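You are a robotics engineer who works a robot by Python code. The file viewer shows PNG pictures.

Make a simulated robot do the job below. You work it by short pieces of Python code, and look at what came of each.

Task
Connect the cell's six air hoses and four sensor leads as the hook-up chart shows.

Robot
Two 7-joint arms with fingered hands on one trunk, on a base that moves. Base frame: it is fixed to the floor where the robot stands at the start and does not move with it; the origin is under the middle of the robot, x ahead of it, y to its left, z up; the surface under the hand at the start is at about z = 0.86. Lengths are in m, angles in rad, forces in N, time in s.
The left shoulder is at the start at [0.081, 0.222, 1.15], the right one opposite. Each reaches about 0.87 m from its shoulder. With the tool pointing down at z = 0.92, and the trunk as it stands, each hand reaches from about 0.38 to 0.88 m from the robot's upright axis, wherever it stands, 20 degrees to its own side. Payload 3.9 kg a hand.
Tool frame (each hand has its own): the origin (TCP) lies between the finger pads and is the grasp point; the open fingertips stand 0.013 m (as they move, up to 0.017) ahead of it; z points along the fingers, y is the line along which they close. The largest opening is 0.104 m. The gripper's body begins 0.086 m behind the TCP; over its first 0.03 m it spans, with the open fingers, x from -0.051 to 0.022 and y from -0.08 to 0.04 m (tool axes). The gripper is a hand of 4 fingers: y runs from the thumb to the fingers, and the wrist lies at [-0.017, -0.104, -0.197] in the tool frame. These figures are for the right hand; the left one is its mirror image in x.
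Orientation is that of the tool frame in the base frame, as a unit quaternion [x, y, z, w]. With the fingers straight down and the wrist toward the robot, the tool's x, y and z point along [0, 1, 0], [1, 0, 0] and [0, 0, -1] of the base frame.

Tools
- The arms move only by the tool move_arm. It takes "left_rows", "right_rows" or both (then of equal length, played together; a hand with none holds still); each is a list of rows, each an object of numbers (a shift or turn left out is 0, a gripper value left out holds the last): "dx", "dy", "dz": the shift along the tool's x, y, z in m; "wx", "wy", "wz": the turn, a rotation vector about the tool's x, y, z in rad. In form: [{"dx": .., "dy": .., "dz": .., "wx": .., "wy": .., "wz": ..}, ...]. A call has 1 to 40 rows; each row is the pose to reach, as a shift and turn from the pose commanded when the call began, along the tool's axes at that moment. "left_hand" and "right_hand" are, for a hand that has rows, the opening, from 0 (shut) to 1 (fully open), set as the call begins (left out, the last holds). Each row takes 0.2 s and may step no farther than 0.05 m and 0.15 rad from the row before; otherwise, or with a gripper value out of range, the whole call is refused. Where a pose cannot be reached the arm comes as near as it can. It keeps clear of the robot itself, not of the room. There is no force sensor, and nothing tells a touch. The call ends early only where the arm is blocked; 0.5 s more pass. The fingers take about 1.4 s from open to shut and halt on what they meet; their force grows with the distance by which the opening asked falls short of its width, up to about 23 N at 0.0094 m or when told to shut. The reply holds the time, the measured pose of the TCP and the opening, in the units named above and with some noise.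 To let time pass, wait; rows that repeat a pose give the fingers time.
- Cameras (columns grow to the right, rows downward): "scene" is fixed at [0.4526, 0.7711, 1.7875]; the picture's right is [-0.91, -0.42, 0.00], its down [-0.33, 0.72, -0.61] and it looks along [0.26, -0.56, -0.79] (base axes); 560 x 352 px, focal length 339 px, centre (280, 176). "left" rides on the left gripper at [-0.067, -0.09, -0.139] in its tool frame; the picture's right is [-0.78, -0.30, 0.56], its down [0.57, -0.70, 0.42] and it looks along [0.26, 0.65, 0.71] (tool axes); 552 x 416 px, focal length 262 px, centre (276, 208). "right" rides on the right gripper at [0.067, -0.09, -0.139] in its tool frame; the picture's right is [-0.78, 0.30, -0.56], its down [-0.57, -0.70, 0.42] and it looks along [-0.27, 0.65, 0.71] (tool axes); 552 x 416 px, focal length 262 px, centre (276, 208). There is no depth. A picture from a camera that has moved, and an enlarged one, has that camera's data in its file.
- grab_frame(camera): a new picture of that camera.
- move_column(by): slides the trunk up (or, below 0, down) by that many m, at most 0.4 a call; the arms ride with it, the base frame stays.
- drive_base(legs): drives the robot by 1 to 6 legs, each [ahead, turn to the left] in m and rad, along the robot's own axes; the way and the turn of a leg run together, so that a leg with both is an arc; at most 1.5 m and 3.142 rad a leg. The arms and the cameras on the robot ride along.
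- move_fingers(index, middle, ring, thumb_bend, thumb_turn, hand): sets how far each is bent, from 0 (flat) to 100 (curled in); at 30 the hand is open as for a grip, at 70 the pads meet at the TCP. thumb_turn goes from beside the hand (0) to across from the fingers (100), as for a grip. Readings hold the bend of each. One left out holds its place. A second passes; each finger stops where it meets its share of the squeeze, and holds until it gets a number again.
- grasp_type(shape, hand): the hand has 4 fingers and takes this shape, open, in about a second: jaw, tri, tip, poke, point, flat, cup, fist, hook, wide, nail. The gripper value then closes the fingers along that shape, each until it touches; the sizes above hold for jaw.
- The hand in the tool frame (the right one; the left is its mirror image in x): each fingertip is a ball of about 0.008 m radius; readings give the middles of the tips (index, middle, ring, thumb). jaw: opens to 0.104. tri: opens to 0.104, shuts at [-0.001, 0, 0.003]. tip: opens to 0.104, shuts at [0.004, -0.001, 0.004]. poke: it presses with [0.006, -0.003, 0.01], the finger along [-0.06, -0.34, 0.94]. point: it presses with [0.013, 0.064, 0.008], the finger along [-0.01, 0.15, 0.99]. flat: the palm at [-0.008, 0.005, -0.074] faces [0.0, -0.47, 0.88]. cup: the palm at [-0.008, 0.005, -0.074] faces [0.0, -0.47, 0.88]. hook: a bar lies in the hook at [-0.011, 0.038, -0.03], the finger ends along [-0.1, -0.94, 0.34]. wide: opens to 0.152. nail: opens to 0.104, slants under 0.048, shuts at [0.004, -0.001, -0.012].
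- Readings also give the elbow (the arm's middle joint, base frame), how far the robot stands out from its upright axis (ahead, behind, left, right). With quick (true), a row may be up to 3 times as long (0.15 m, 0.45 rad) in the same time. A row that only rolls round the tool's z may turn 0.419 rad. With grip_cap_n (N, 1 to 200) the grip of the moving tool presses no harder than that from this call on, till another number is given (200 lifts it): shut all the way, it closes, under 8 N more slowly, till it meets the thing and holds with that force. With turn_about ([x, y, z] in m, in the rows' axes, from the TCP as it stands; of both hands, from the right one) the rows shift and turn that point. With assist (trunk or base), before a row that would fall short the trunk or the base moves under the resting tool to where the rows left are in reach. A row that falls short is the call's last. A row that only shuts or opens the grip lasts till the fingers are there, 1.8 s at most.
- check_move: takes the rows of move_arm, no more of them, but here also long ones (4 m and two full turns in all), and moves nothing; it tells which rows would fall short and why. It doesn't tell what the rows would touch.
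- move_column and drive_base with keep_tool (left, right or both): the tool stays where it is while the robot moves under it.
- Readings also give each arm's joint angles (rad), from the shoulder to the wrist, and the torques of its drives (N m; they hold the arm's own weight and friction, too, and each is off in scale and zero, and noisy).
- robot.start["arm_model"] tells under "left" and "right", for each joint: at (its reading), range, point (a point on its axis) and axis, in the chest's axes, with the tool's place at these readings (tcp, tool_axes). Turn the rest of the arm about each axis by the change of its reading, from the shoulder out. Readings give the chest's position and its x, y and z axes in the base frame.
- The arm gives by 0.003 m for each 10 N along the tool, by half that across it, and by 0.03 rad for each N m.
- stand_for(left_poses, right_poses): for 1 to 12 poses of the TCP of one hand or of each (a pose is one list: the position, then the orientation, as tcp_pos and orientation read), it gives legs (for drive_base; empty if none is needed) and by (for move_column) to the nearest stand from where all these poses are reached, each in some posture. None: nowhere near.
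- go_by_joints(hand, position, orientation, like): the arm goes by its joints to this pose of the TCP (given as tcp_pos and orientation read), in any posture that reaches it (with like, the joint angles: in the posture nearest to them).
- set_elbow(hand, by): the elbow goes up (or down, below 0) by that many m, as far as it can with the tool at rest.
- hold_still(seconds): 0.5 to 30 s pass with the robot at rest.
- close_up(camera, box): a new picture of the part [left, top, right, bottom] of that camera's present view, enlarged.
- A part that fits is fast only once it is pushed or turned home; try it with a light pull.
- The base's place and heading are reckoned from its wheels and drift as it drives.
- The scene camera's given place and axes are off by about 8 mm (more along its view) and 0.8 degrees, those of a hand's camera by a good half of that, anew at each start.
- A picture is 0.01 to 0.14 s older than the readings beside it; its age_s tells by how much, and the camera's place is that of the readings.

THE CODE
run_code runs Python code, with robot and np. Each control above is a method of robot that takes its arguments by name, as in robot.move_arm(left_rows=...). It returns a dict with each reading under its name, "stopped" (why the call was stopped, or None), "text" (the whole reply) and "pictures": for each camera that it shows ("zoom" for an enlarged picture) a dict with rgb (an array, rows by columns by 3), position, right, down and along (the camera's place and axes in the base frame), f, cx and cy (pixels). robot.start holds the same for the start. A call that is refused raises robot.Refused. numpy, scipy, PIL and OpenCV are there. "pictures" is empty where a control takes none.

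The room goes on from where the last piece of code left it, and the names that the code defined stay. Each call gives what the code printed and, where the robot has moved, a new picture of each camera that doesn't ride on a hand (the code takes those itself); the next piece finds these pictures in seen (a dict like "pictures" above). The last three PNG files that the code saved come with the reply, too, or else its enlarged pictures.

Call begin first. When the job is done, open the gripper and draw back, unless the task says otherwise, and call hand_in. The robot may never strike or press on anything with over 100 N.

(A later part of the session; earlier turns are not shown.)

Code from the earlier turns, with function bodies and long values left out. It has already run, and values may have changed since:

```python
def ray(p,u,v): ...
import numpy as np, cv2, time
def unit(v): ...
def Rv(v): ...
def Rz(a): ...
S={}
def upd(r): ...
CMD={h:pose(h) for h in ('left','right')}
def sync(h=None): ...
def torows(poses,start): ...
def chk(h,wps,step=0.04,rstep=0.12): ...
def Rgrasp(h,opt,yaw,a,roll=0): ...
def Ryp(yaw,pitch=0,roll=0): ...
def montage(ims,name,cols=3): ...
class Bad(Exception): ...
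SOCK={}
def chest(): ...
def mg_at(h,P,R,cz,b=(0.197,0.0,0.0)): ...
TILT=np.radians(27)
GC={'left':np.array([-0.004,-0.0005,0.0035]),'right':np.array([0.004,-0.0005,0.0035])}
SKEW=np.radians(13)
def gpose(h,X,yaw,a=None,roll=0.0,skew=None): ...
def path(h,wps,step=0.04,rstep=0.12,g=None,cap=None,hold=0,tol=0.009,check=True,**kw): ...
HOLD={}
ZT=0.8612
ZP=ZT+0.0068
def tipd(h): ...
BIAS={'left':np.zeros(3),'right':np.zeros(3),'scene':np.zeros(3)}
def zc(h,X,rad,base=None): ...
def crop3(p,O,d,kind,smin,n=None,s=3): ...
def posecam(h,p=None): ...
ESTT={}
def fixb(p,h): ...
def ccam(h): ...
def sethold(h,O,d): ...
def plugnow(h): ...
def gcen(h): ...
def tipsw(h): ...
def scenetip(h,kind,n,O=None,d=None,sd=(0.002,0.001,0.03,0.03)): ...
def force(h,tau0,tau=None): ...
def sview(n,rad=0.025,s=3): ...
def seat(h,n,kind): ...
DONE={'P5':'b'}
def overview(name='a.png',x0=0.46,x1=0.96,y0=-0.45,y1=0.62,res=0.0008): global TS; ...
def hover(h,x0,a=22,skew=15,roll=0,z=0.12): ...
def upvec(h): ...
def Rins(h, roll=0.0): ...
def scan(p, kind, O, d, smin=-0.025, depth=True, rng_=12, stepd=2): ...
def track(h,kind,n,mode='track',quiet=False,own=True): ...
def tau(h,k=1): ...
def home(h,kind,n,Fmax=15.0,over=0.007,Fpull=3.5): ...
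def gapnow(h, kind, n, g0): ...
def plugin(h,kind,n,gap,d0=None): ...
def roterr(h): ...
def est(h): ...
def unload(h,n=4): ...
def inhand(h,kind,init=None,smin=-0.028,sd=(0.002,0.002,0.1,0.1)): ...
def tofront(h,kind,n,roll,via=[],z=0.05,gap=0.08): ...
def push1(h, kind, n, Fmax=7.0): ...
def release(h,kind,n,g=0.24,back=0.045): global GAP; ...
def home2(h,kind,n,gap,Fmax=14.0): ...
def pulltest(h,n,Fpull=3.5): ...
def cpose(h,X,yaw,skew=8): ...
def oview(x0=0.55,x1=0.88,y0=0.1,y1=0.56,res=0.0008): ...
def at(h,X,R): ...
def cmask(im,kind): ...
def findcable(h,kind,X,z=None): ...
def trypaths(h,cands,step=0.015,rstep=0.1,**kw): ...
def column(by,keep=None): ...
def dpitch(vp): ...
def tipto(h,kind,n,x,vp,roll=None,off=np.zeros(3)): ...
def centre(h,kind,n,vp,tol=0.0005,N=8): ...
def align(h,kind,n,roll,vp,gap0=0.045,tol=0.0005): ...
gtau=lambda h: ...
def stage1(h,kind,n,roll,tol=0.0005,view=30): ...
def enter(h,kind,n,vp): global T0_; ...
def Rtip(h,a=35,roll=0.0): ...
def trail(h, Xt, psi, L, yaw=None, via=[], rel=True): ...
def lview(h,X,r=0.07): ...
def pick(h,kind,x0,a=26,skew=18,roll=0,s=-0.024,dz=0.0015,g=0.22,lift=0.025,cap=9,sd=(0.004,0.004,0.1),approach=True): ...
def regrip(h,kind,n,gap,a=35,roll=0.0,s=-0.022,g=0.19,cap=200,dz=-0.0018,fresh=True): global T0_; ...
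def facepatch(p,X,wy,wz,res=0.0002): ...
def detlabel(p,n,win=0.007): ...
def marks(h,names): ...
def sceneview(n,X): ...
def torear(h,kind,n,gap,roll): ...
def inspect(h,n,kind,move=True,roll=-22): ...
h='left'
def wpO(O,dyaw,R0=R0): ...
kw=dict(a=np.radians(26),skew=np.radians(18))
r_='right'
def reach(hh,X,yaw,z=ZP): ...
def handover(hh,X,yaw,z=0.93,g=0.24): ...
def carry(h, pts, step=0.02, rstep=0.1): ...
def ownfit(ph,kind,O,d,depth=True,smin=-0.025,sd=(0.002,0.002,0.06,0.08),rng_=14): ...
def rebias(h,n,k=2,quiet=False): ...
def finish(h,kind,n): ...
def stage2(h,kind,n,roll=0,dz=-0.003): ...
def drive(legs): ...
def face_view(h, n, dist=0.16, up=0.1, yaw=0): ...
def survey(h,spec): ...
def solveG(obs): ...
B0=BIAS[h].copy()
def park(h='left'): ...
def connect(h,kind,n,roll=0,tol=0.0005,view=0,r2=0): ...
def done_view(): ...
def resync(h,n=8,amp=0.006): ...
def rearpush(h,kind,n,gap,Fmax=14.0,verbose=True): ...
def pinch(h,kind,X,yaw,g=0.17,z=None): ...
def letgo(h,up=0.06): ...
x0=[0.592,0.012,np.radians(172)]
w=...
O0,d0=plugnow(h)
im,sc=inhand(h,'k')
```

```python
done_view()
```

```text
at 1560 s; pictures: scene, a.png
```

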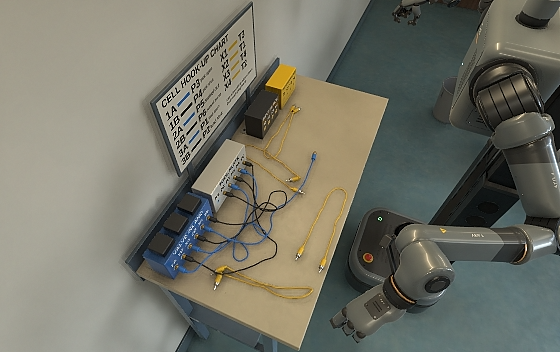

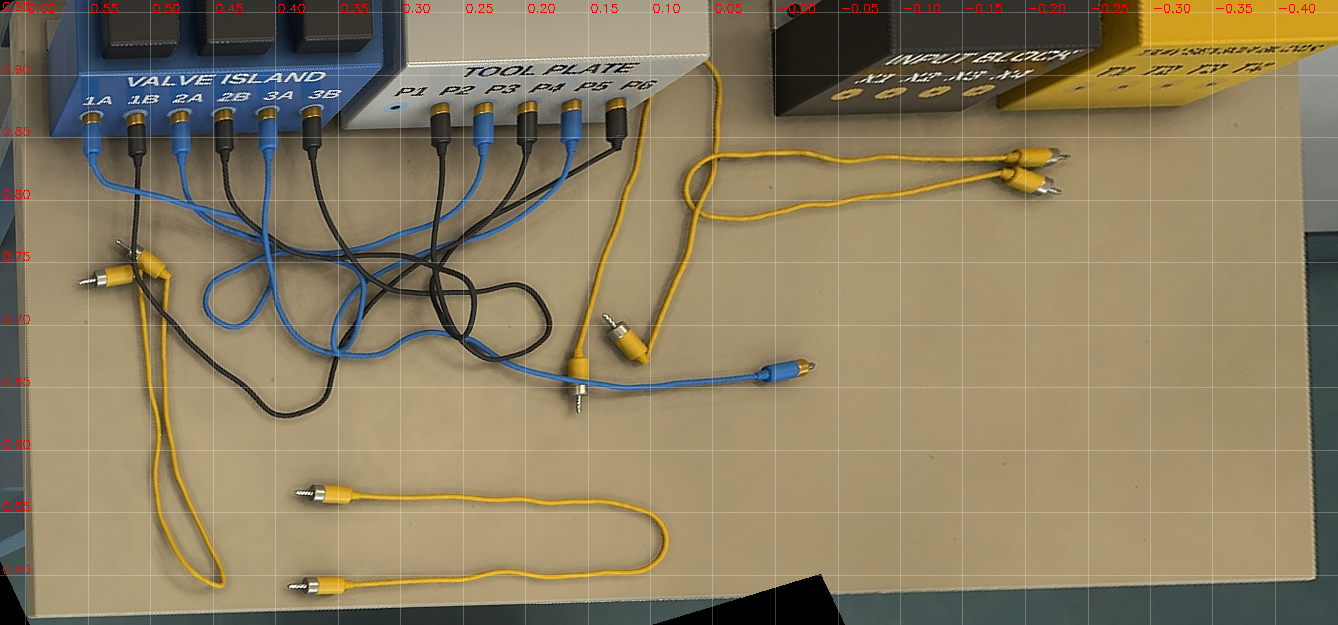

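```python
x0=[0.664,-0.01,np.radians(-80)]
w=[hover(h,[0.6,0.3,np.radians(-40)],a=26,skew=18,z=0.16),hover(h,x0,a=26,skew=18,z=0.10)]
path(h,w,step=0.04)
try:
    ims=pick(h,'b',x0,sd=(0.005,0.005,0.12))
    O0,d0=plugnow(h)
    carry(h,[([O0[0],O0[1],0.97],-80),([0.62,0.08,1.0],-45),([0.60,0.22,1.0],-10),([0.63,0.30,0.99],-5)])
    im,sc=inhand(h,'b')
    tofront(h,'b','P1',-22,z=0.04,gap=0.08)
    montage(ims[1:]+[im,ccam(h)['rgb'],zc('scene',[0.76,0.30,0.9],0.13)['rgb']],'a.png',3)
except Bad as e: print('BAD',e)
```

```text
seen [ 0.6619 -0.0066] -79.4 sc 0.62
  down [ 0.5 -0.4  2.6] [3.2 2. ]
  closed 25.5 [3.6 1.4]
inhand sc 0.45 O_tool [-19.3 -11.6  -1.5] d_tool [-0.85 -0.45  0.28] yaw,pitch [-88.5   7.2] grip s -19.9 tips above axis 5.4 tipd 25.2
inhand sc 0.49 O_tool [-19.5 -13.   -3.3] d_tool [-0.84 -0.47  0.26] yaw,pitch [-6.1  7.6] grip s -20.2 tips above axis 4.1 tipd 25.6
at 1578 s; pictures: scene, a.png
```

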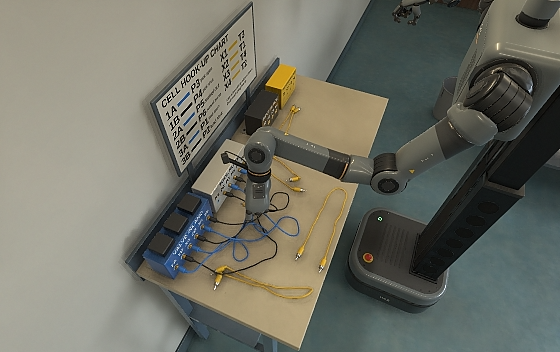

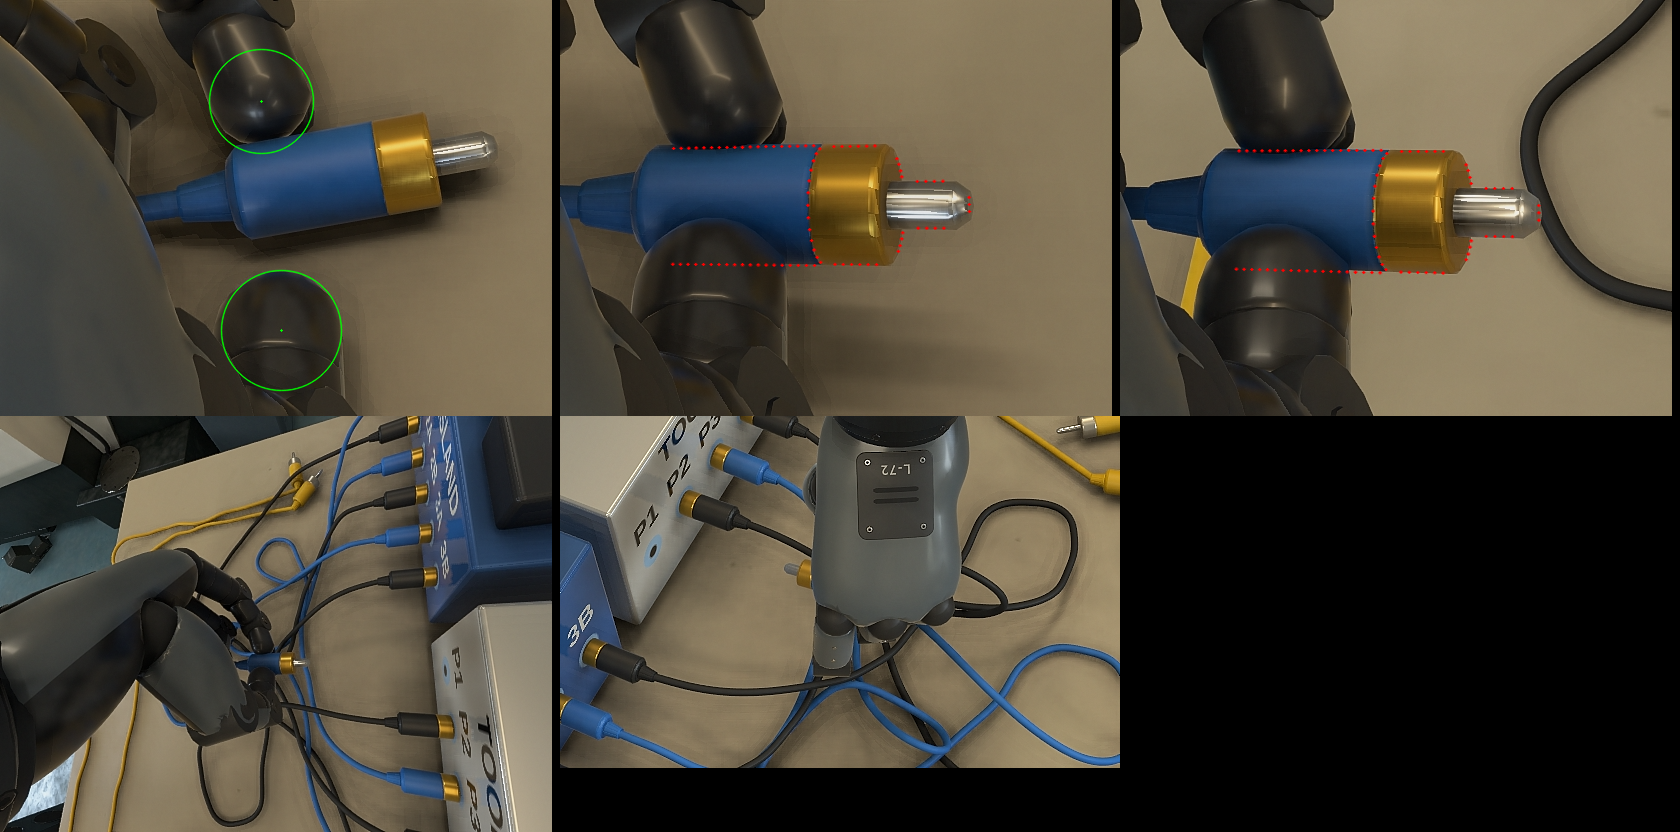

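```python
try: connect(h,'b','P1',-22,view=24,r2=-11)
except Bad as e: print('BAD',e)
```

```text
vp 9
bias [-1.1  1.3  1. ] 2 maxres 0.19
   stereo dir [4.  5.7] size-depth diff -2.1
tip [-44.7   1.4  -1.8] dir [3.9 5.8] sc 0.42 0.49 ns 4 res [ 0.1  0.  -0. ] hold [-20.4 -11.5  -2.3] tipd 24.4
tip [-16.2   1.1   0.2] dir [-1.5  7.6] sc 0.40 0.47 ns 4 res [ 0.8  0.9 -0.2] hold [-20.3 -11.5  -2.2] tipd 24.9
   centre [-4.2 -0.8  0.1] 0.46
   centre [-4.8  0.1 -0.1] 0.47
  in 1.2 side 0.1 sc 0.45 hand [ 1.1 -0.   0.5] F [2.  0.4 0.7]
  in 1.4 side 0.0 sc 0.44 hand [ 2.3  0.4 -0.1] F [ 2.4 -0.7  0.5]
  in 3.3 side 0.7 sc 0.19 hand [ 3.6 -0.2  0.3] F [4.5 0.  0.7]
  push1 [(-6.1, 4.5), (-5.5, 5.8), (-5.2, 6.8), (-3.6, 8.0)] [ 8.  -0.1  0.2]
bias [-0.7  2.4  0.6] 1 maxres 0.01
SEAT P1 [-5.5 -0.9 -0.5] [3.9 0.3] sc 0.58
bias [0.9 1.8 1.2] 3 maxres 0.14
  tips off [-0.2 -1.2  1.4]
  tips off [-0.5 -0.8 -0.5]
  gripped 14.5 [1.5 0.5 0.1]
  gap/dir/F -4.6/(5,3)/1 -4.3/(2,3)/4 -3.4/(1,1)/8 -2.6/(-0,4)/11 -1.6/(-1,-1)/12 -0.1/(0,3)/9 1.1/(1,-2)/10 1.7/(-0,-2)/13 1.5/(-1,-2)/14 F [13.9  0.1  0.8] sc 0.53
pushed 1.5 True 15.7
bias [-0.2  2.1  0.6] 1 maxres 0.03
SEAT P1 [ 0.6 -0.2  1.2] [-2.8  6.2] sc 0.53
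INSPECT P1 gap 0.16 dir [-1.6 -0. ] sc 0.48
at 1613 s; pictures: scene, a.png
```

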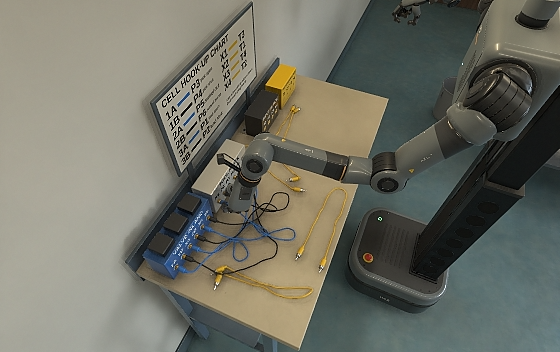

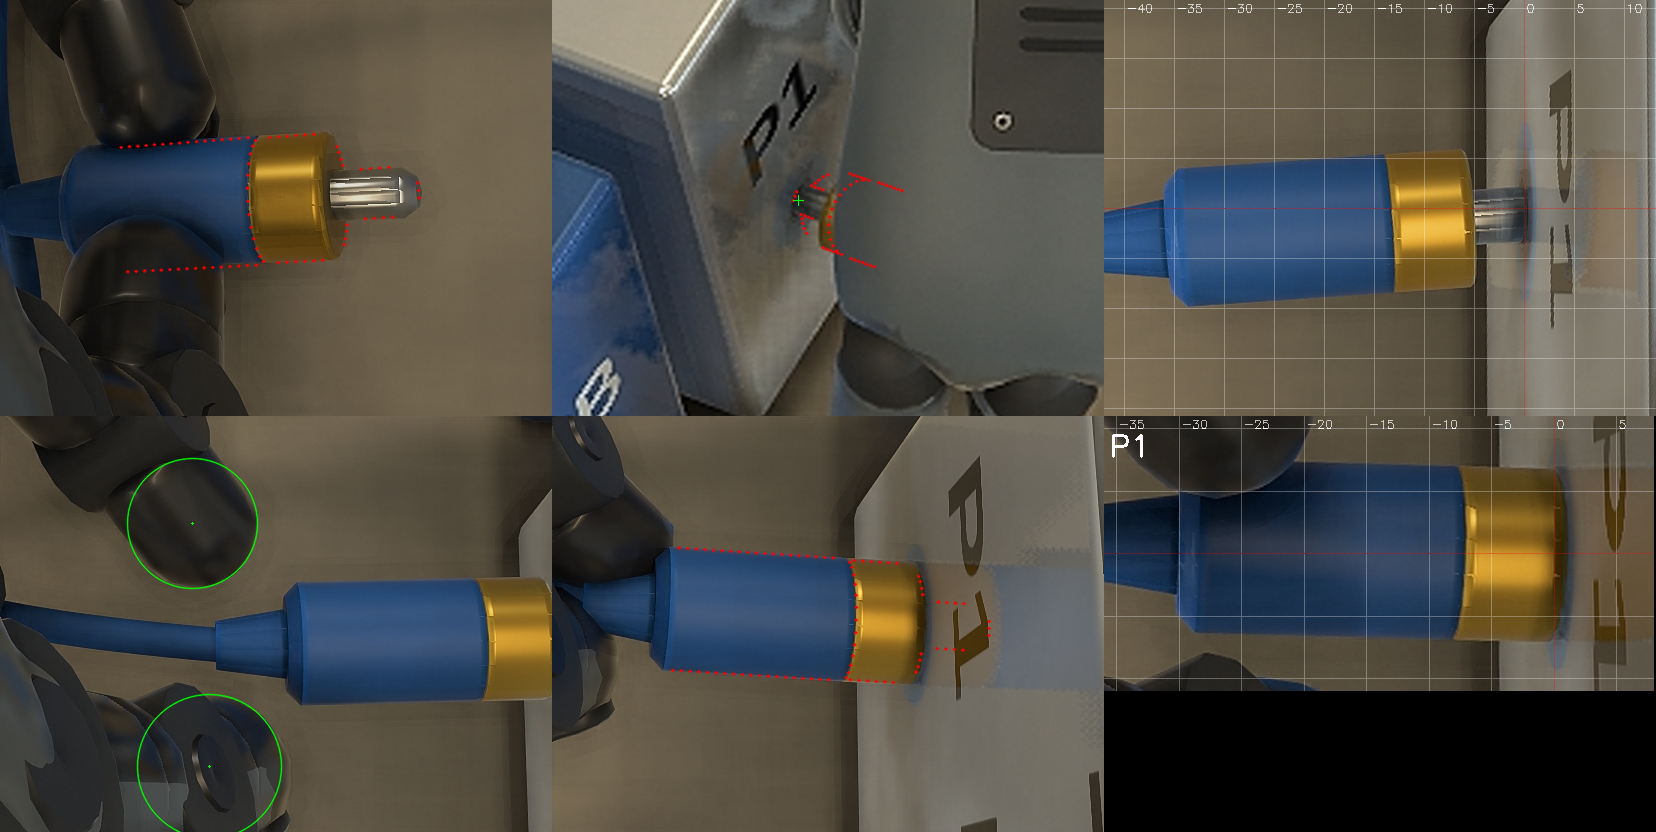

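```python
done_view()
def mgq(hh,X,yaw,cz=1.33,b=(0.19,0.0,0.0)):
    P,R=gpose(hh,np.r_[X,ZP],np.radians(yaw),**kw); return mg_at(hh,P,R,cz,b)
for x_ in (0.5,0.58,0.72):
    for yr in (-0.1,0.1,0.3,0.5,0.65,0.77):
        print(x_,yr,' '.join('%4d:%5.2f'%(yaw,mgq(h,[x_,yr],yaw)) for yaw in (0,30,60,90,120,150,180)))
for X in ([0.567,0.365],[0.492,0.365]): print(X,reach(h,X,90),mgq(h,X,90,1.32,(0.19,-0.15,0)))
```

```text
0.5 -0.1    0:-1.00   30:-1.00   60: 0.13   90: 0.32  120: 0.56  150: 0.75  180: 0.66
0.5 0.1    0: 0.24   30:-1.00   60: 0.43   90: 0.46  120: 0.55  150: 0.63  180: 0.47
0.5 0.3    0: 0.47   30: 0.24   60: 0.36   90: 0.40  120: 0.45  150: 0.55  180: 0.68
0.5 0.5    0: 0.51   30: 0.39   60: 0.40   90: 0.37  120: 0.34  150: 0.34  180: 0.41
0.5 0.65    0: 0.59   30: 0.54   60: 0.47   90: 0.32  120:-1.00  150:-1.00  180:-1.00
0.5 0.77    0: 0.80   30: 0.80   60: 0.49   90:-1.00  120:-1.00  150:-1.00  180:-1.00
0.58 -0.1    0:-1.00   30:-1.00   60:-1.00   90:-1.00  120: 0.37  150: 0.65  180: 0.79
0.58 0.1    0: 0.20   30:-1.00   60: 0.38   90: 0.39  120: 0.48  150: 0.63  180: 0.71
0.58 0.3    0: 0.43   30: 0.20   60: 0.37   90: 0.36  120: 0.39  150: 0.48  180: 0.64
0.58 0.5    0: 0.55   30: 0.41   60: 0.40   90: 0.32  120: 0.33  150: 0.22  180: 0.32
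0.58 0.65    0: 0.68   30: 0.62   60: 0.42   90:-1.00  120:-1.00  150:-1.00  180:-1.00
0.58 0.77    0: 0.90   30: 0.70   60:-1.00   90:-1.00  120:-1.00  150:-1.00  180:-1.00
0.72 -0.1    0:-1.00   30:-1.00   60:-1.00   90:-1.00  120:-1.00  150:-1.00  180: 0.54
0.72 0.1    0: 0.22   30:-1.00   60:-1.00   90:-1.00  120:-1.00  150:-1.00  180: 0.75
0.72 0.3    0: 0.43   30: 0.23   60: 0.30   90:-1.00  120:-1.00  150:-1.00  180: 0.50
0.72 0.5    0: 0.64   30: 0.47   60: 0.11   90:-1.00  120:-1.00  150:-1.00  180:-1.00
0.72 0.65    0: 0.84   30: 0.45   60:-1.00   90:-1.00  120:-1.00  150:-1.00  180:-1.00
0.72 0.77    0:-1.00   30:-1.00   60:-1.00   90:-1.00  120:-1.00  150:-1.00  180:-1.00
[0.567, 0.365] ok 0.3183255112438794
[0.492, 0.365] ok 0.3619972497102999
at 1621 s; pictures: scene, a.png
```

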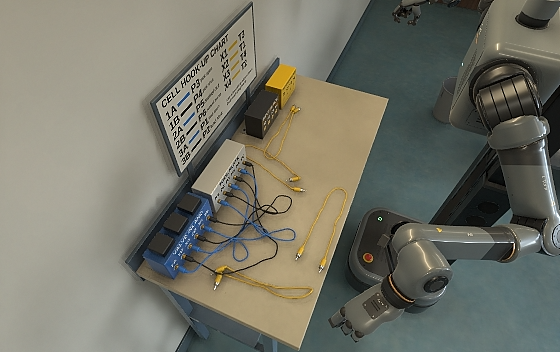

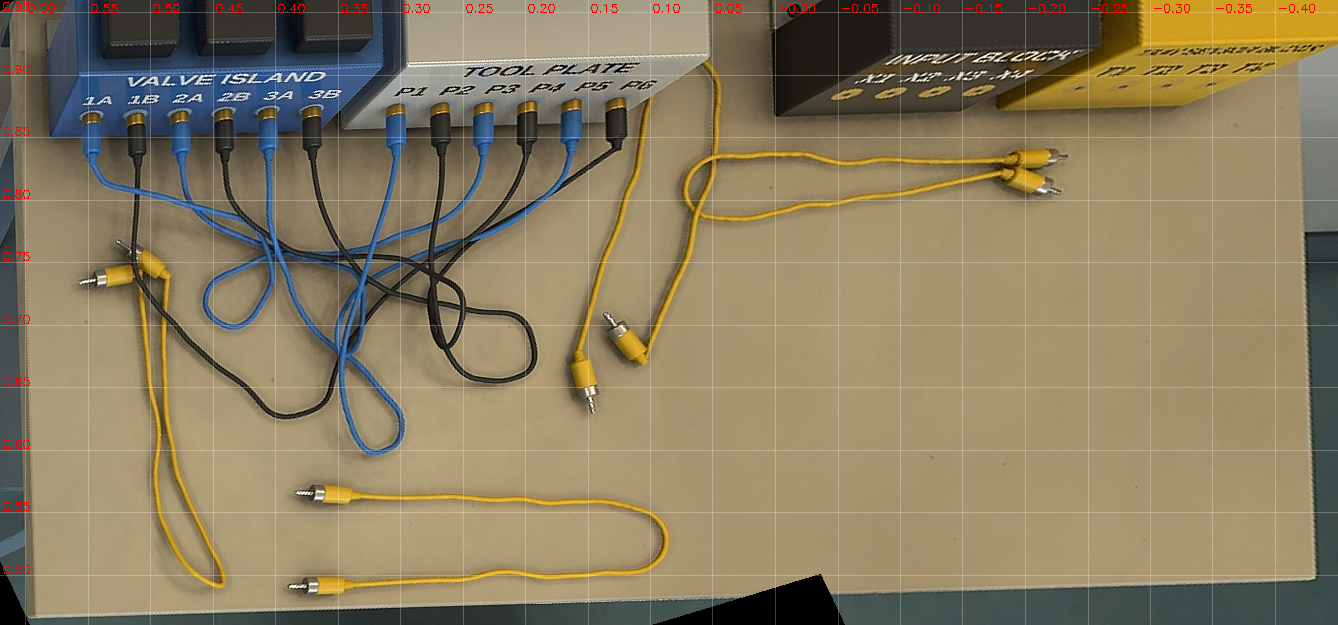

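```python
print(DONE, S['robot x, y, heading'], chest()[0])
path(h,[cpose(h,[0.6,0.3,ZP+0.16],np.radians(-40)),cpose(h,[0.75,0.07,ZP+0.12],np.radians(-88))],step=0.04)
ims=pinch(h,'y',[0.786,0.025],np.radians(-88))
montage(ims+[ccam(h)['rgb']],'a.png',2)
```

```text
{'P5': 'b', '2A': 'b', 'P4': 'k', '1B': 'k', 'P3': 'b', '1A': 'b', '2B': 'k', 'P6': 'k', '3A': 'b', '3B': 'k', 'P2': 'k', 'P1': 'b'} [0.1885, -0.1495, 0.021] [ 0.1891 -0.1514  1.3186]
cable [0.7861 0.0249] -89.2
  tips [0.3 1.4]
  tipd 14.4
at 1631 s; pictures: scene, a.png
```

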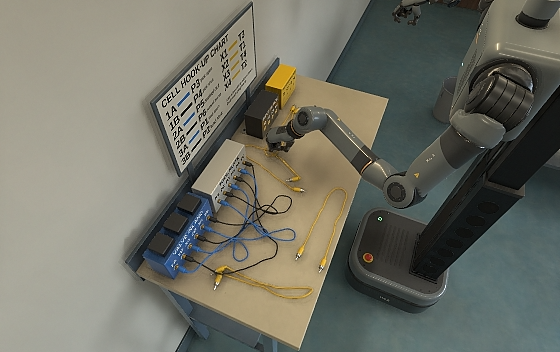

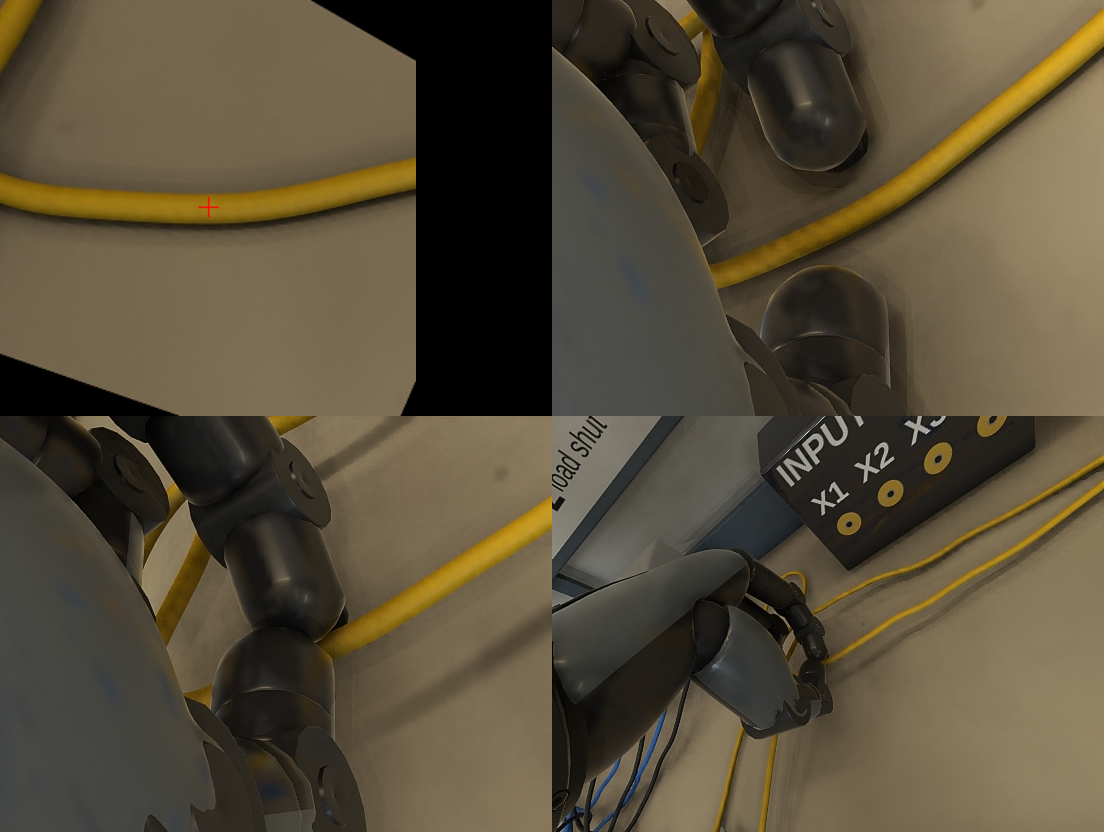

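```python
R=CMD[h][1]
path(h,[at(h,[0.77,0.03,0.96],R),at(h,[0.72,0.04,1.04],R),at(h,[0.66,0.06,1.07],R)],step=0.012)
montage([zc('scene',[0.76,0.02,0.92],0.22)['rgb'],ccam(h)['rgb']],'a.png',2)
```

```text
at 1636 s; pictures: scene, a.png
```

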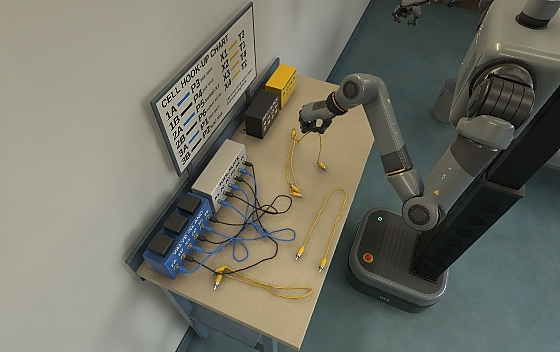

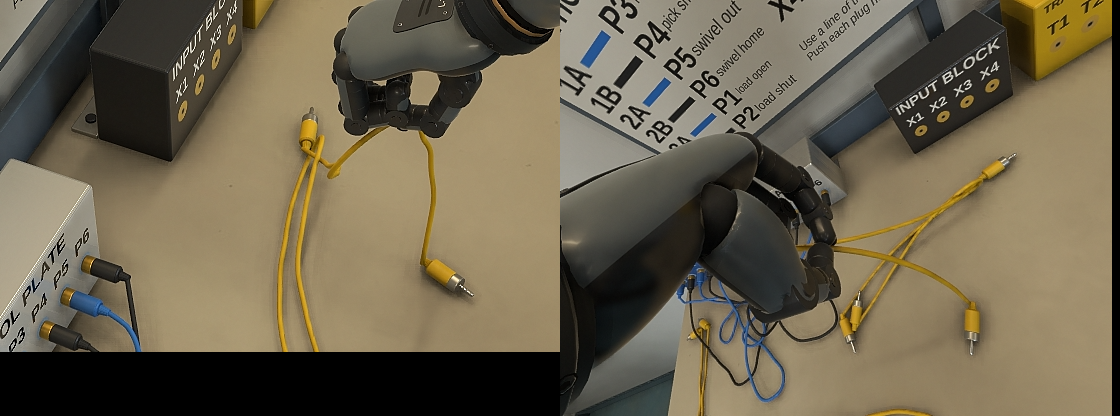

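```python
path(h,[at(h,[0.73,0.0,1.13],R)],step=0.012)
column(0.14)
print(gcen(h))
montage([zc('scene',[0.74,0.0,0.98],0.25)['rgb'],ccam(h)['rgb']],'a.png',2)
```

```text
[0.729  0.0009 1.2705]
at 1643 s; pictures: scene, a.png
```

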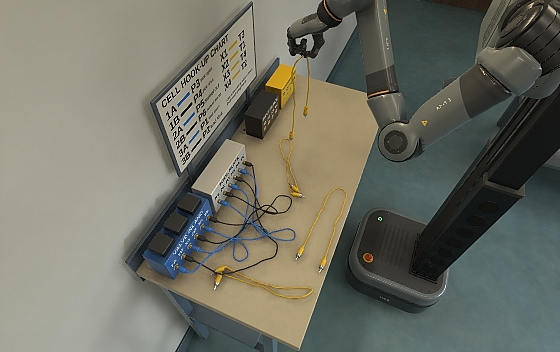

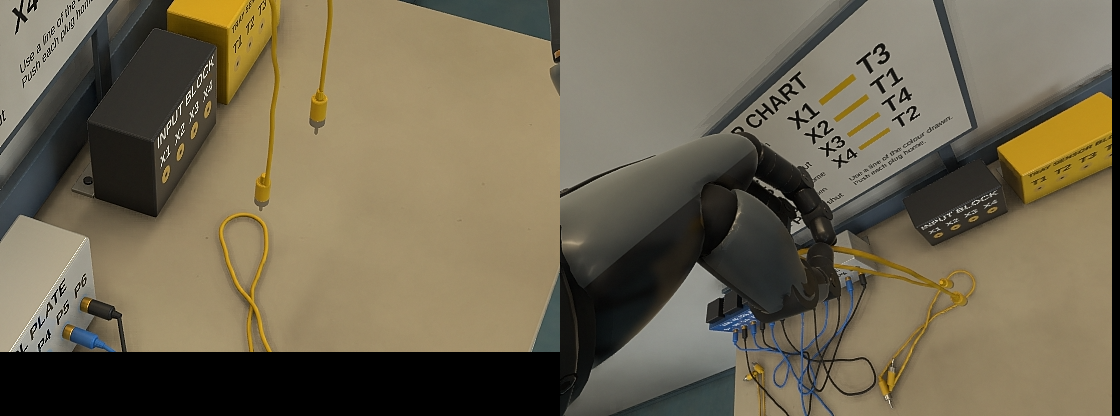

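```python
ps=zc('scene',[0.74,0.0,0.98],0.25); ph=ccam(h)
def tri2(p1,uv1,p2,uv2):
    (o1,d1),(o2,d2)=ray(p1,*uv1),ray(p2,*uv2); t=np.linalg.lstsq(np.stack([d1,-d2],1),o2-o1,rcond=None)[0]; A,B=o1+t[0]*d1,o2+t[1]*d2; return (0.5*(A+B)).round(3),round(np.linalg.norm(A-B),4)
print(tri2(ps,(262,190),ph,(385,283)),tri2(ps,(319,108),ph,(398,298)),gcen(h))
for X in ([0.70,-0.33,1.27],[0.70,-0.36,1.27],[0.72,-0.36,1.27]):
    print(X,chk(h,[at(h,X,Rz(-0.15)@R)],0.045,0.14)[:90])
```

```text
(array([ 0.765, -0.011,  0.944]), np.float64(0.009)) (array([ 0.721, -0.032,  1.042]), np.float64(0.0008)) [0.729  0.0009 1.2705]
[0.7, -0.33, 1.27] every row is in reach
left fingertips at the last pose, as now bent (base frame): [[0.7, -
[0.7, -0.36, 1.27] every row is in reach
left fingertips at the last pose, as now bent (base frame): [[0.7, -
[0.72, -0.36, 1.27] every row is in reach
left fingertips at the last pose, as now bent (base frame): [[0.72,
at 1645 s; pictures: scene, 4011_zoom.png
```

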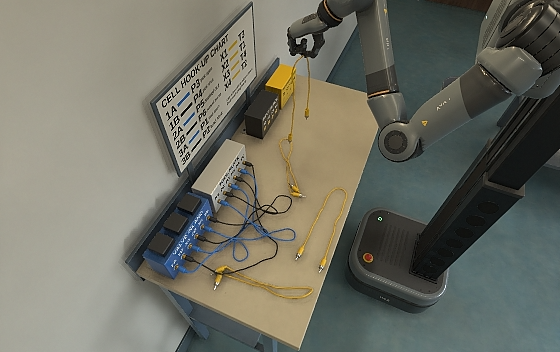

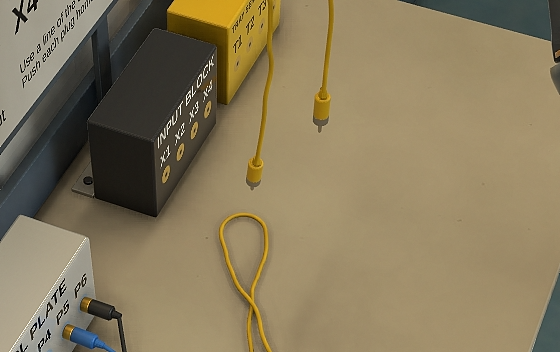

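```python
R1=Rz(-0.15)@R
path(h,[at(h,[0.70,-0.35,1.27],R1)],step=0.012); upd(robot.hold_still(seconds=2))
Z=ZT
w=[at(h,[0.705,-0.335,Z+0.368],R1),at(h,[0.705,-0.27,Z+0.35],R1),at(h,[0.705,-0.185,Z+0.314],R1),at(h,[0.705,-0.115,Z+0.26],R),
   at(h,[0.655,-0.045,Z+0.232],Rz(0.2)@R),at(h,[0.615,0.03,Z+0.165],Rz(0.35)@R),at(h,[0.595,0.075,Z+0.07],Rz(0.35)@R),at(h,[0.592,0.083,Z+0.022],Rz(0.35)@R)]
print(chk(h,w,0.045,0.14)[:150])
path(h,w,step=0.009)
letgo(h); column(-0.08); park(); overview()
```

```text
every row is in reach
left fingertips at the last pose, as now bent (base frame): [[0.594, 0.082, 0.881], [0.581, 0.095, 0.926], [0.569, 0.11, 0.933],
at 1681 s; pictures: scene, a.png
```

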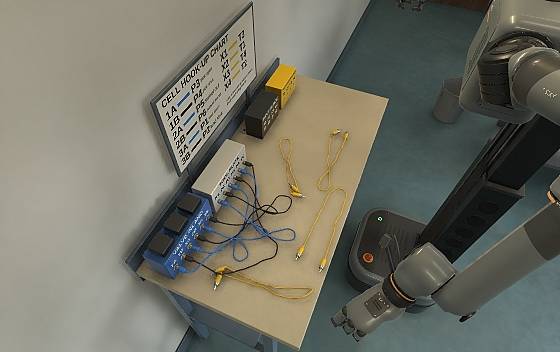

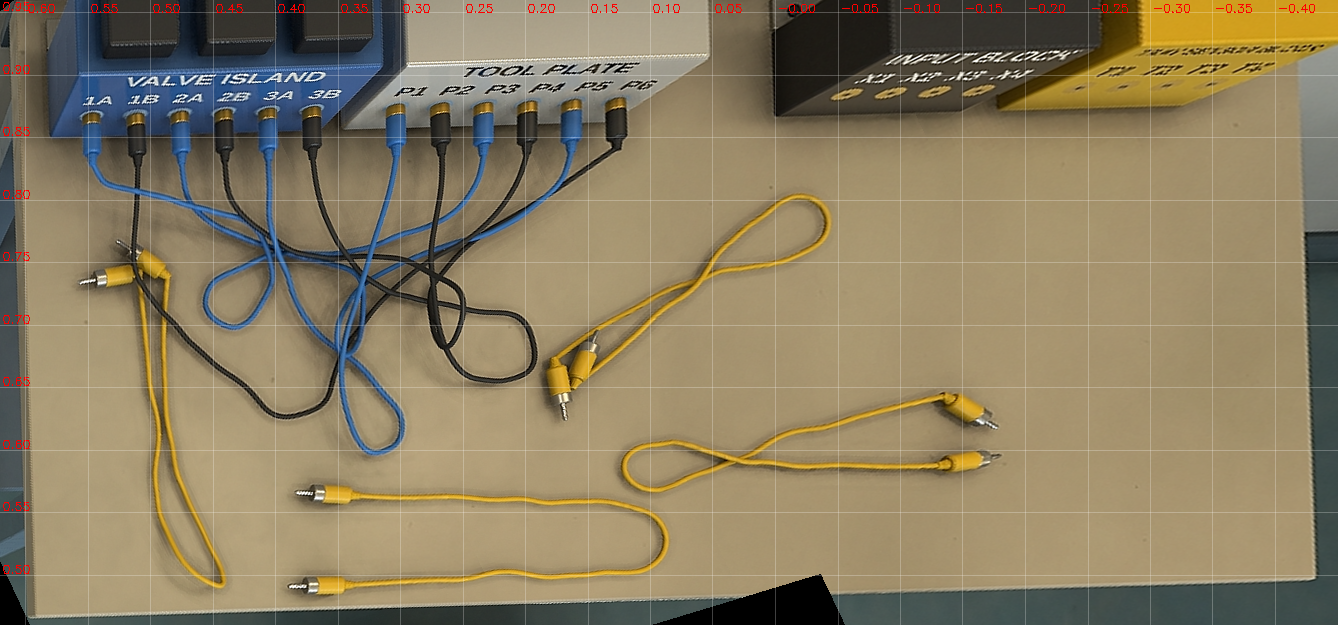

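```python
path(h,[(np.array([0.64,0.19,1.06]),Ryp(0,0))],step=0.04)
path(r_,[(np.array([0.60,-0.55,1.08]),Ryp(10,0))],step=0.04)
def drive(legs):
    b0=np.array(S['robot x, y, heading']); r=upd(robot.drive_base(legs=legs)); print(r['stopped'],r['robot x, y, heading'],r['stands out']); sync(); ESTT.clear()
print(S['stands out'])
th=np.radians(46); L=0.24/np.sin(th)
drive([[0,th-0.021],[-L,0],[0,-th]])
```

```text
[0.518, 0.235, 0.579, 0.549]
None [-0.0424, -0.3861, -0.039] [0.518, 0.244, 0.579, 0.548]
at 1692 s; pictures: scene
```

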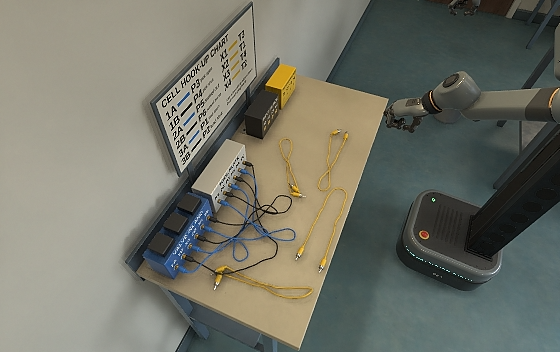

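```python
drive([[0,0.04],[0.25,0]])
column(1.32-chest()[0][2])
resync(h); resync(h,6); BIAS[h]=B0.copy()
obs=survey(h,[('T3',0.15,0.07,0,-50),('T2',0.13,0.06,0,-25),('X3',0.13,0.06,5,-10),('X1',0.12,0.06,10,0),('X2',0.15,0.07,0,-55)])
c,x=solveG(obs); print(c)
```

```text
None [0.2029, -0.3812, -0.009] [0.518, 0.244, 0.579, 0.548]
resync [ 0.4 -0.2  1. ] [0.7 0.6 1. ] [ 0.12 -0.08  0.06]
resync [-0.2 -1.4 -1.1] [0.8 0.7 0.9] [ 0.04  0.03 -0.03]
T3 8; T2 10; X3 6; X1 2; X2 9; 
G [-4.4 -5.9  1.8] deg -0.53 rms 0.87 35
[ 0.8734 -0.1551  0.9108]
at 1715 s; pictures: scene, 4082_zoom.png, 4083_zoom.png, 4084_zoom.png
```

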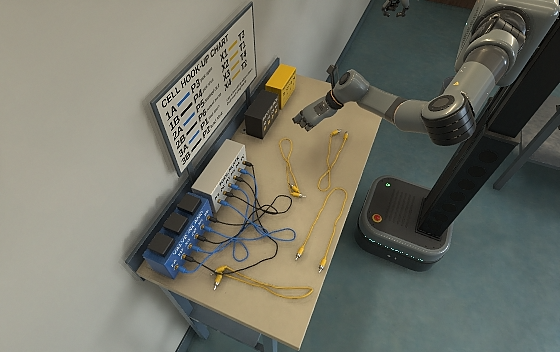

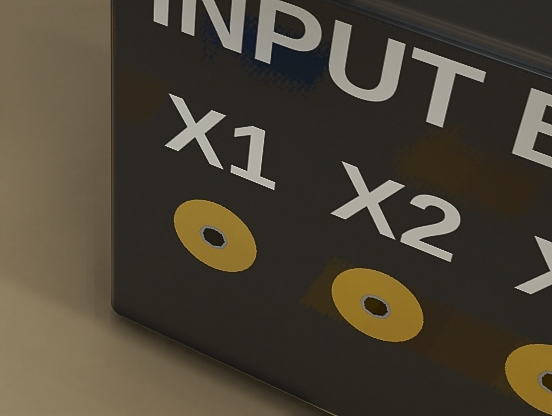

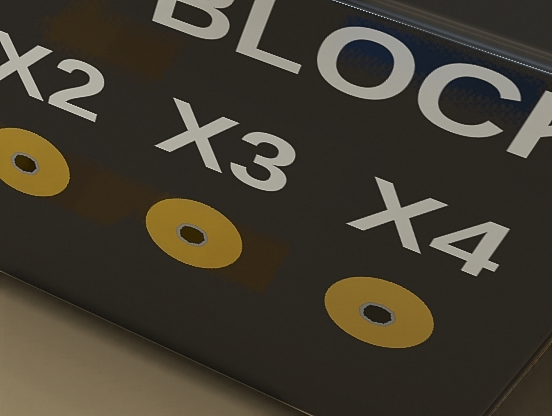

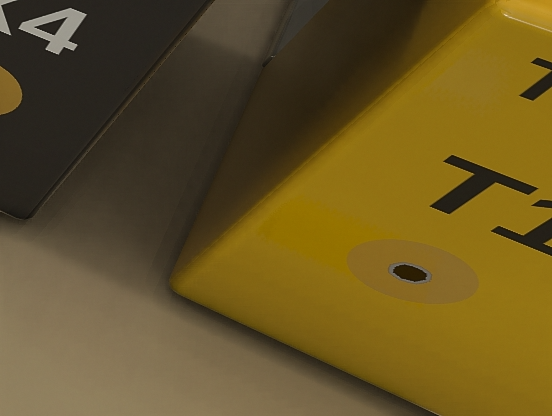

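```python
BIAS[h]=BIAS[h]-x[:3]; BIAS[r_]=BIAS[r_]-np.r_[x[:2],0]
obs=survey(h,[('X1',0.13,0.05,5,-25),('X4',0.13,0.05,-10,-10),('T2',0.12,0.05,-10,-15),('T4',0.14,0.06,-10,-40),('T3',0.15,0.07,0,-70)])
c,x=solveG(obs)
for blk in 'XT':
    print(blk,end=' '); solveG([o for o in obs if o[0].lstrip('L')[0]==blk])
print(BIAS[h])
HOLD[h]=(np.array([-0.0233,-0.0112,0.0]),unit([-0.86,-0.35,0.36]))
b=S['robot x, y, heading']
for n,roll in (('X1',-22),('X2',-22),('X3',-10),('X4',14),('T1',-22),('T2',-22),('T3',-22),('T4',-22),('T4',-10)):
    P,R=tipto(h,'y',n,0.012,0,roll); t=robot.check_move(left_rows=torows([(P,R)],CMD[h]))['text']
    print(n,roll,['%.2f'%mg_at(h,P,R,cz,b) for cz in (1.2,1.26,1.32)],t[:70].replace('\n',' '))
print({n:SOCK[n].round(4) for n in SOCK if n[0] in 'XT'})
```

```text
X1 5; X4 8; T2 13; T4 9; T3 8; 
G [ 0.3  0.6 -0.3] deg -0.61 rms 0.60 43
X 
G [1.  0.2 0.3] deg -0.83 rms 0.76 18
T 
G [-0.2  0.8 -0.6] deg -0.72 rms 0.36 25
[ 0.0033  0.0073 -0.0008]
X1 -22 ['0.19', '0.30', '0.38'] every row is in reach left fingertips at the last pose, as now bent (b
X2 -22 ['0.16', '0.27', '0.35'] every row is in reach left fingertips at the last pose, as now bent (b
X3 -10 ['0.18', '0.28', '0.33'] every row is in reach left fingertips at the last pose, as now bent (b
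X4 14 ['0.19', '0.25', '0.30'] every row is in reach left fingertips at the last pose, as now bent (b
T1 -22 ['0.07', '0.19', '0.32'] every row is in reach left fingertips at the last pose, as now bent (b
T2 -22 ['0.06', '0.18', '0.32'] every row is in reach left fingertips at the last pose, as now bent (b
T3 -22 ['0.05', '0.18', '0.30'] every row is in reach left fingertips at the last pose, as now bent (b
T4 -22 ['0.05', '0.18', '0.26'] every row is in reach left fingertips at the last pose, as now bent (b
T4 -10 ['0.05', '0.17', '0.19'] every row is in reach left fingertips at the last pose, as now bent (b
{'X1': array([ 0.8698, -0.0288,  0.9001]), 'X2': array([ 0.8706, -0.0632,  0.8999]), 'X3': array([ 0.8718, -0.0973,  0.8999]), 'X4': array([ 0.8729, -0.1313,  0.8999]), 'T1': array([ 0.8749, -0.2094,  0.8998]), 'T2': array([ 0.8759, -0.2436,  0.8998]), 'T3': array([ 0.877 , -0.2778,  0.8997]), 'T4': array([ 0.8778, -0.3117,  0.8999])}
at 1722 s; pictures: scene, 4110_zoom.png, 4114_zoom.png, 4115_zoom.png
```

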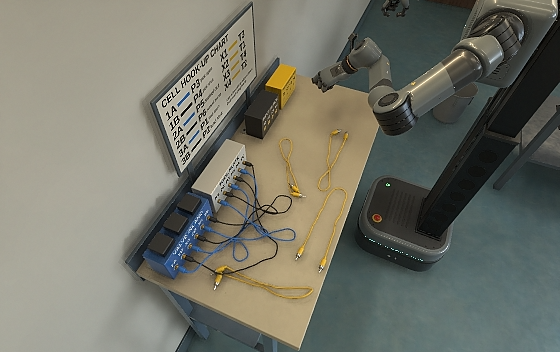

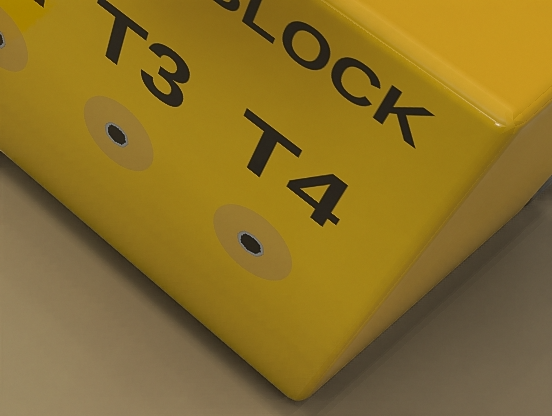

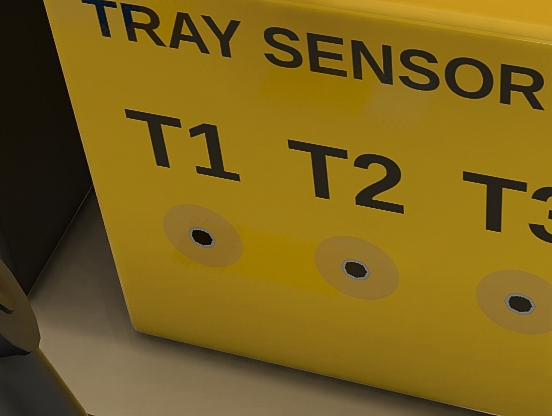

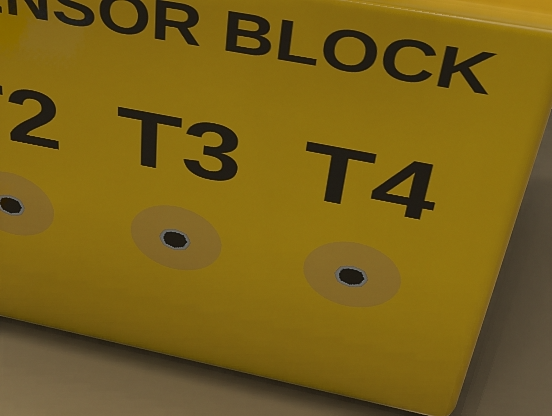

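```python
B0=np.array([0.003,0.005,0.0003]); BIAS[h]=B0.copy()
def gpose(h,X,yaw,a=None,roll=0.0,skew=None):
    sk=(SKEW if skew is None else skew)*(1 if h=='left' else -1)
    R=Rz(yaw)@Rv([roll,0,0])@Rz(sk)@Rgrasp(h,'B',0,TILT if a is None else a,0)
    return np.asarray(X,float)-R@GC[h]-BIAS[h],R
def at(h,X,R): return np.asarray(X,float)-R@GC[h]-BIAS[h],R
trypaths(r_,[[(np.array(p),Ryp(y,0))] for p,y in (([0.52,-0.98,1.03],-25),([0.56,-0.95,1.03],-10),([0.6,-0.9,1.04],0))],step=0.04)
column(0.04)
x0=[0.592,-0.155,np.radians(-80)]
path(h,[hover(h,x0,a=26,skew=18,z=0.10)],step=0.04)
try:
    ims=pick(h,'y',x0,g=0.21,sd=(0.006,0.006,0.12)); montage(ims+[ccam(h)['rgb']],'a.png',2)
except Bad as e: print('BAD',e)
```

```text
seen [ 0.5909 -0.1506] -83.3 sc 0.48
  down [1.  0.3 2.1] [3.4 0.8]
  closed 26.3 [ 3.2 -0.1]
inhand sc 0.45 O_tool [-21.1 -10.8   0.2] d_tool [-0.85 -0.42  0.3 ] yaw,pitch [-90.4   6. ] grip s -22.1 tips above axis 5.9 tipd 26.3
at 1734 s; pictures: scene, a.png
```

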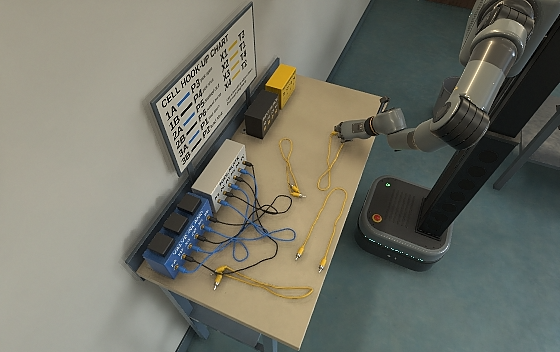

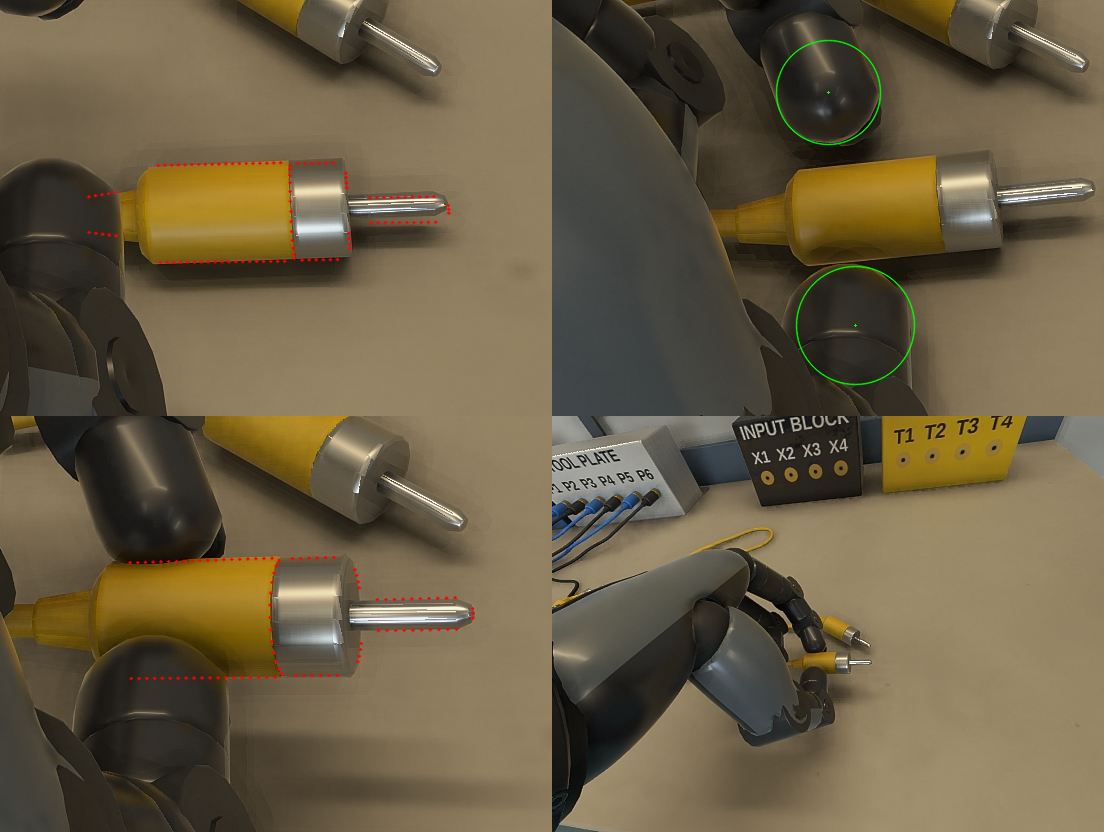

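```python
O0,d0=plugnow(h)
carry(h,[([O0[0],O0[1],0.95],-90),([0.66,-0.12,0.98],-45),([0.72,-0.10,0.98],-5)])
column(-0.04,keep='left'); resync(h,6)
im,sc=inhand(h,'y')
tofront(h,'y','X3',-12,z=0.035,gap=0.07)
try:
    ims=align(h,'y','X3',-12,0.0,tol=0.0004)
    montage([im]+ims+[ccam(h)['rgb'],sview('X3')],'a.png',3)
except Bad as e: print('BAD',e)
```

```text
resync [ 0.3 -2.   0.8] [1.  0.6 0.6] [-0.08  0.01 -0.13]
inhand sc 0.53 O_tool [-22.  -11.7  -1.2] d_tool [-0.87 -0.42  0.26] yaw,pitch [-4.7  8.4] grip s -22.2 tips above axis 5.5 tipd 26.4
no marks seen
   stereo dir [ 2.4 -2.8] size-depth diff 0.5
tip [-44.4   2.   -1.4] dir [ 1.7 -0.6] sc 0.43 0.46 ns 8 res [ 0.6  0.3 -0.1] hold [-22.3 -10.6  -0.2] tipd 25.3
tip [-18.4   6.6  -6.1] dir [  7.7 -11.4] sc 0.36 0.30 ns 7 res [ 1.7  1.3 -0.6] hold [-21.3  -8.7   0.4] tipd 25.3
   centre [-5.2  0.8 -1. ] 0.43
   centre [-5.1  1.9 -1.2] 0.44
   centre [-4.2 -0.2  0.5] 0.42
   centre [-4.3 -0.1  0.5] 0.42
   centre [-2.7 -0.7  0.7] 0.43
   centre [-3.7  1.6 -0.9] 0.38
   centre [-3.8 -0.8  0.1] 0.37
   centre [-4.2 -0.4 -0.2] 0.36
at 1753 s; pictures: scene, a.png
```

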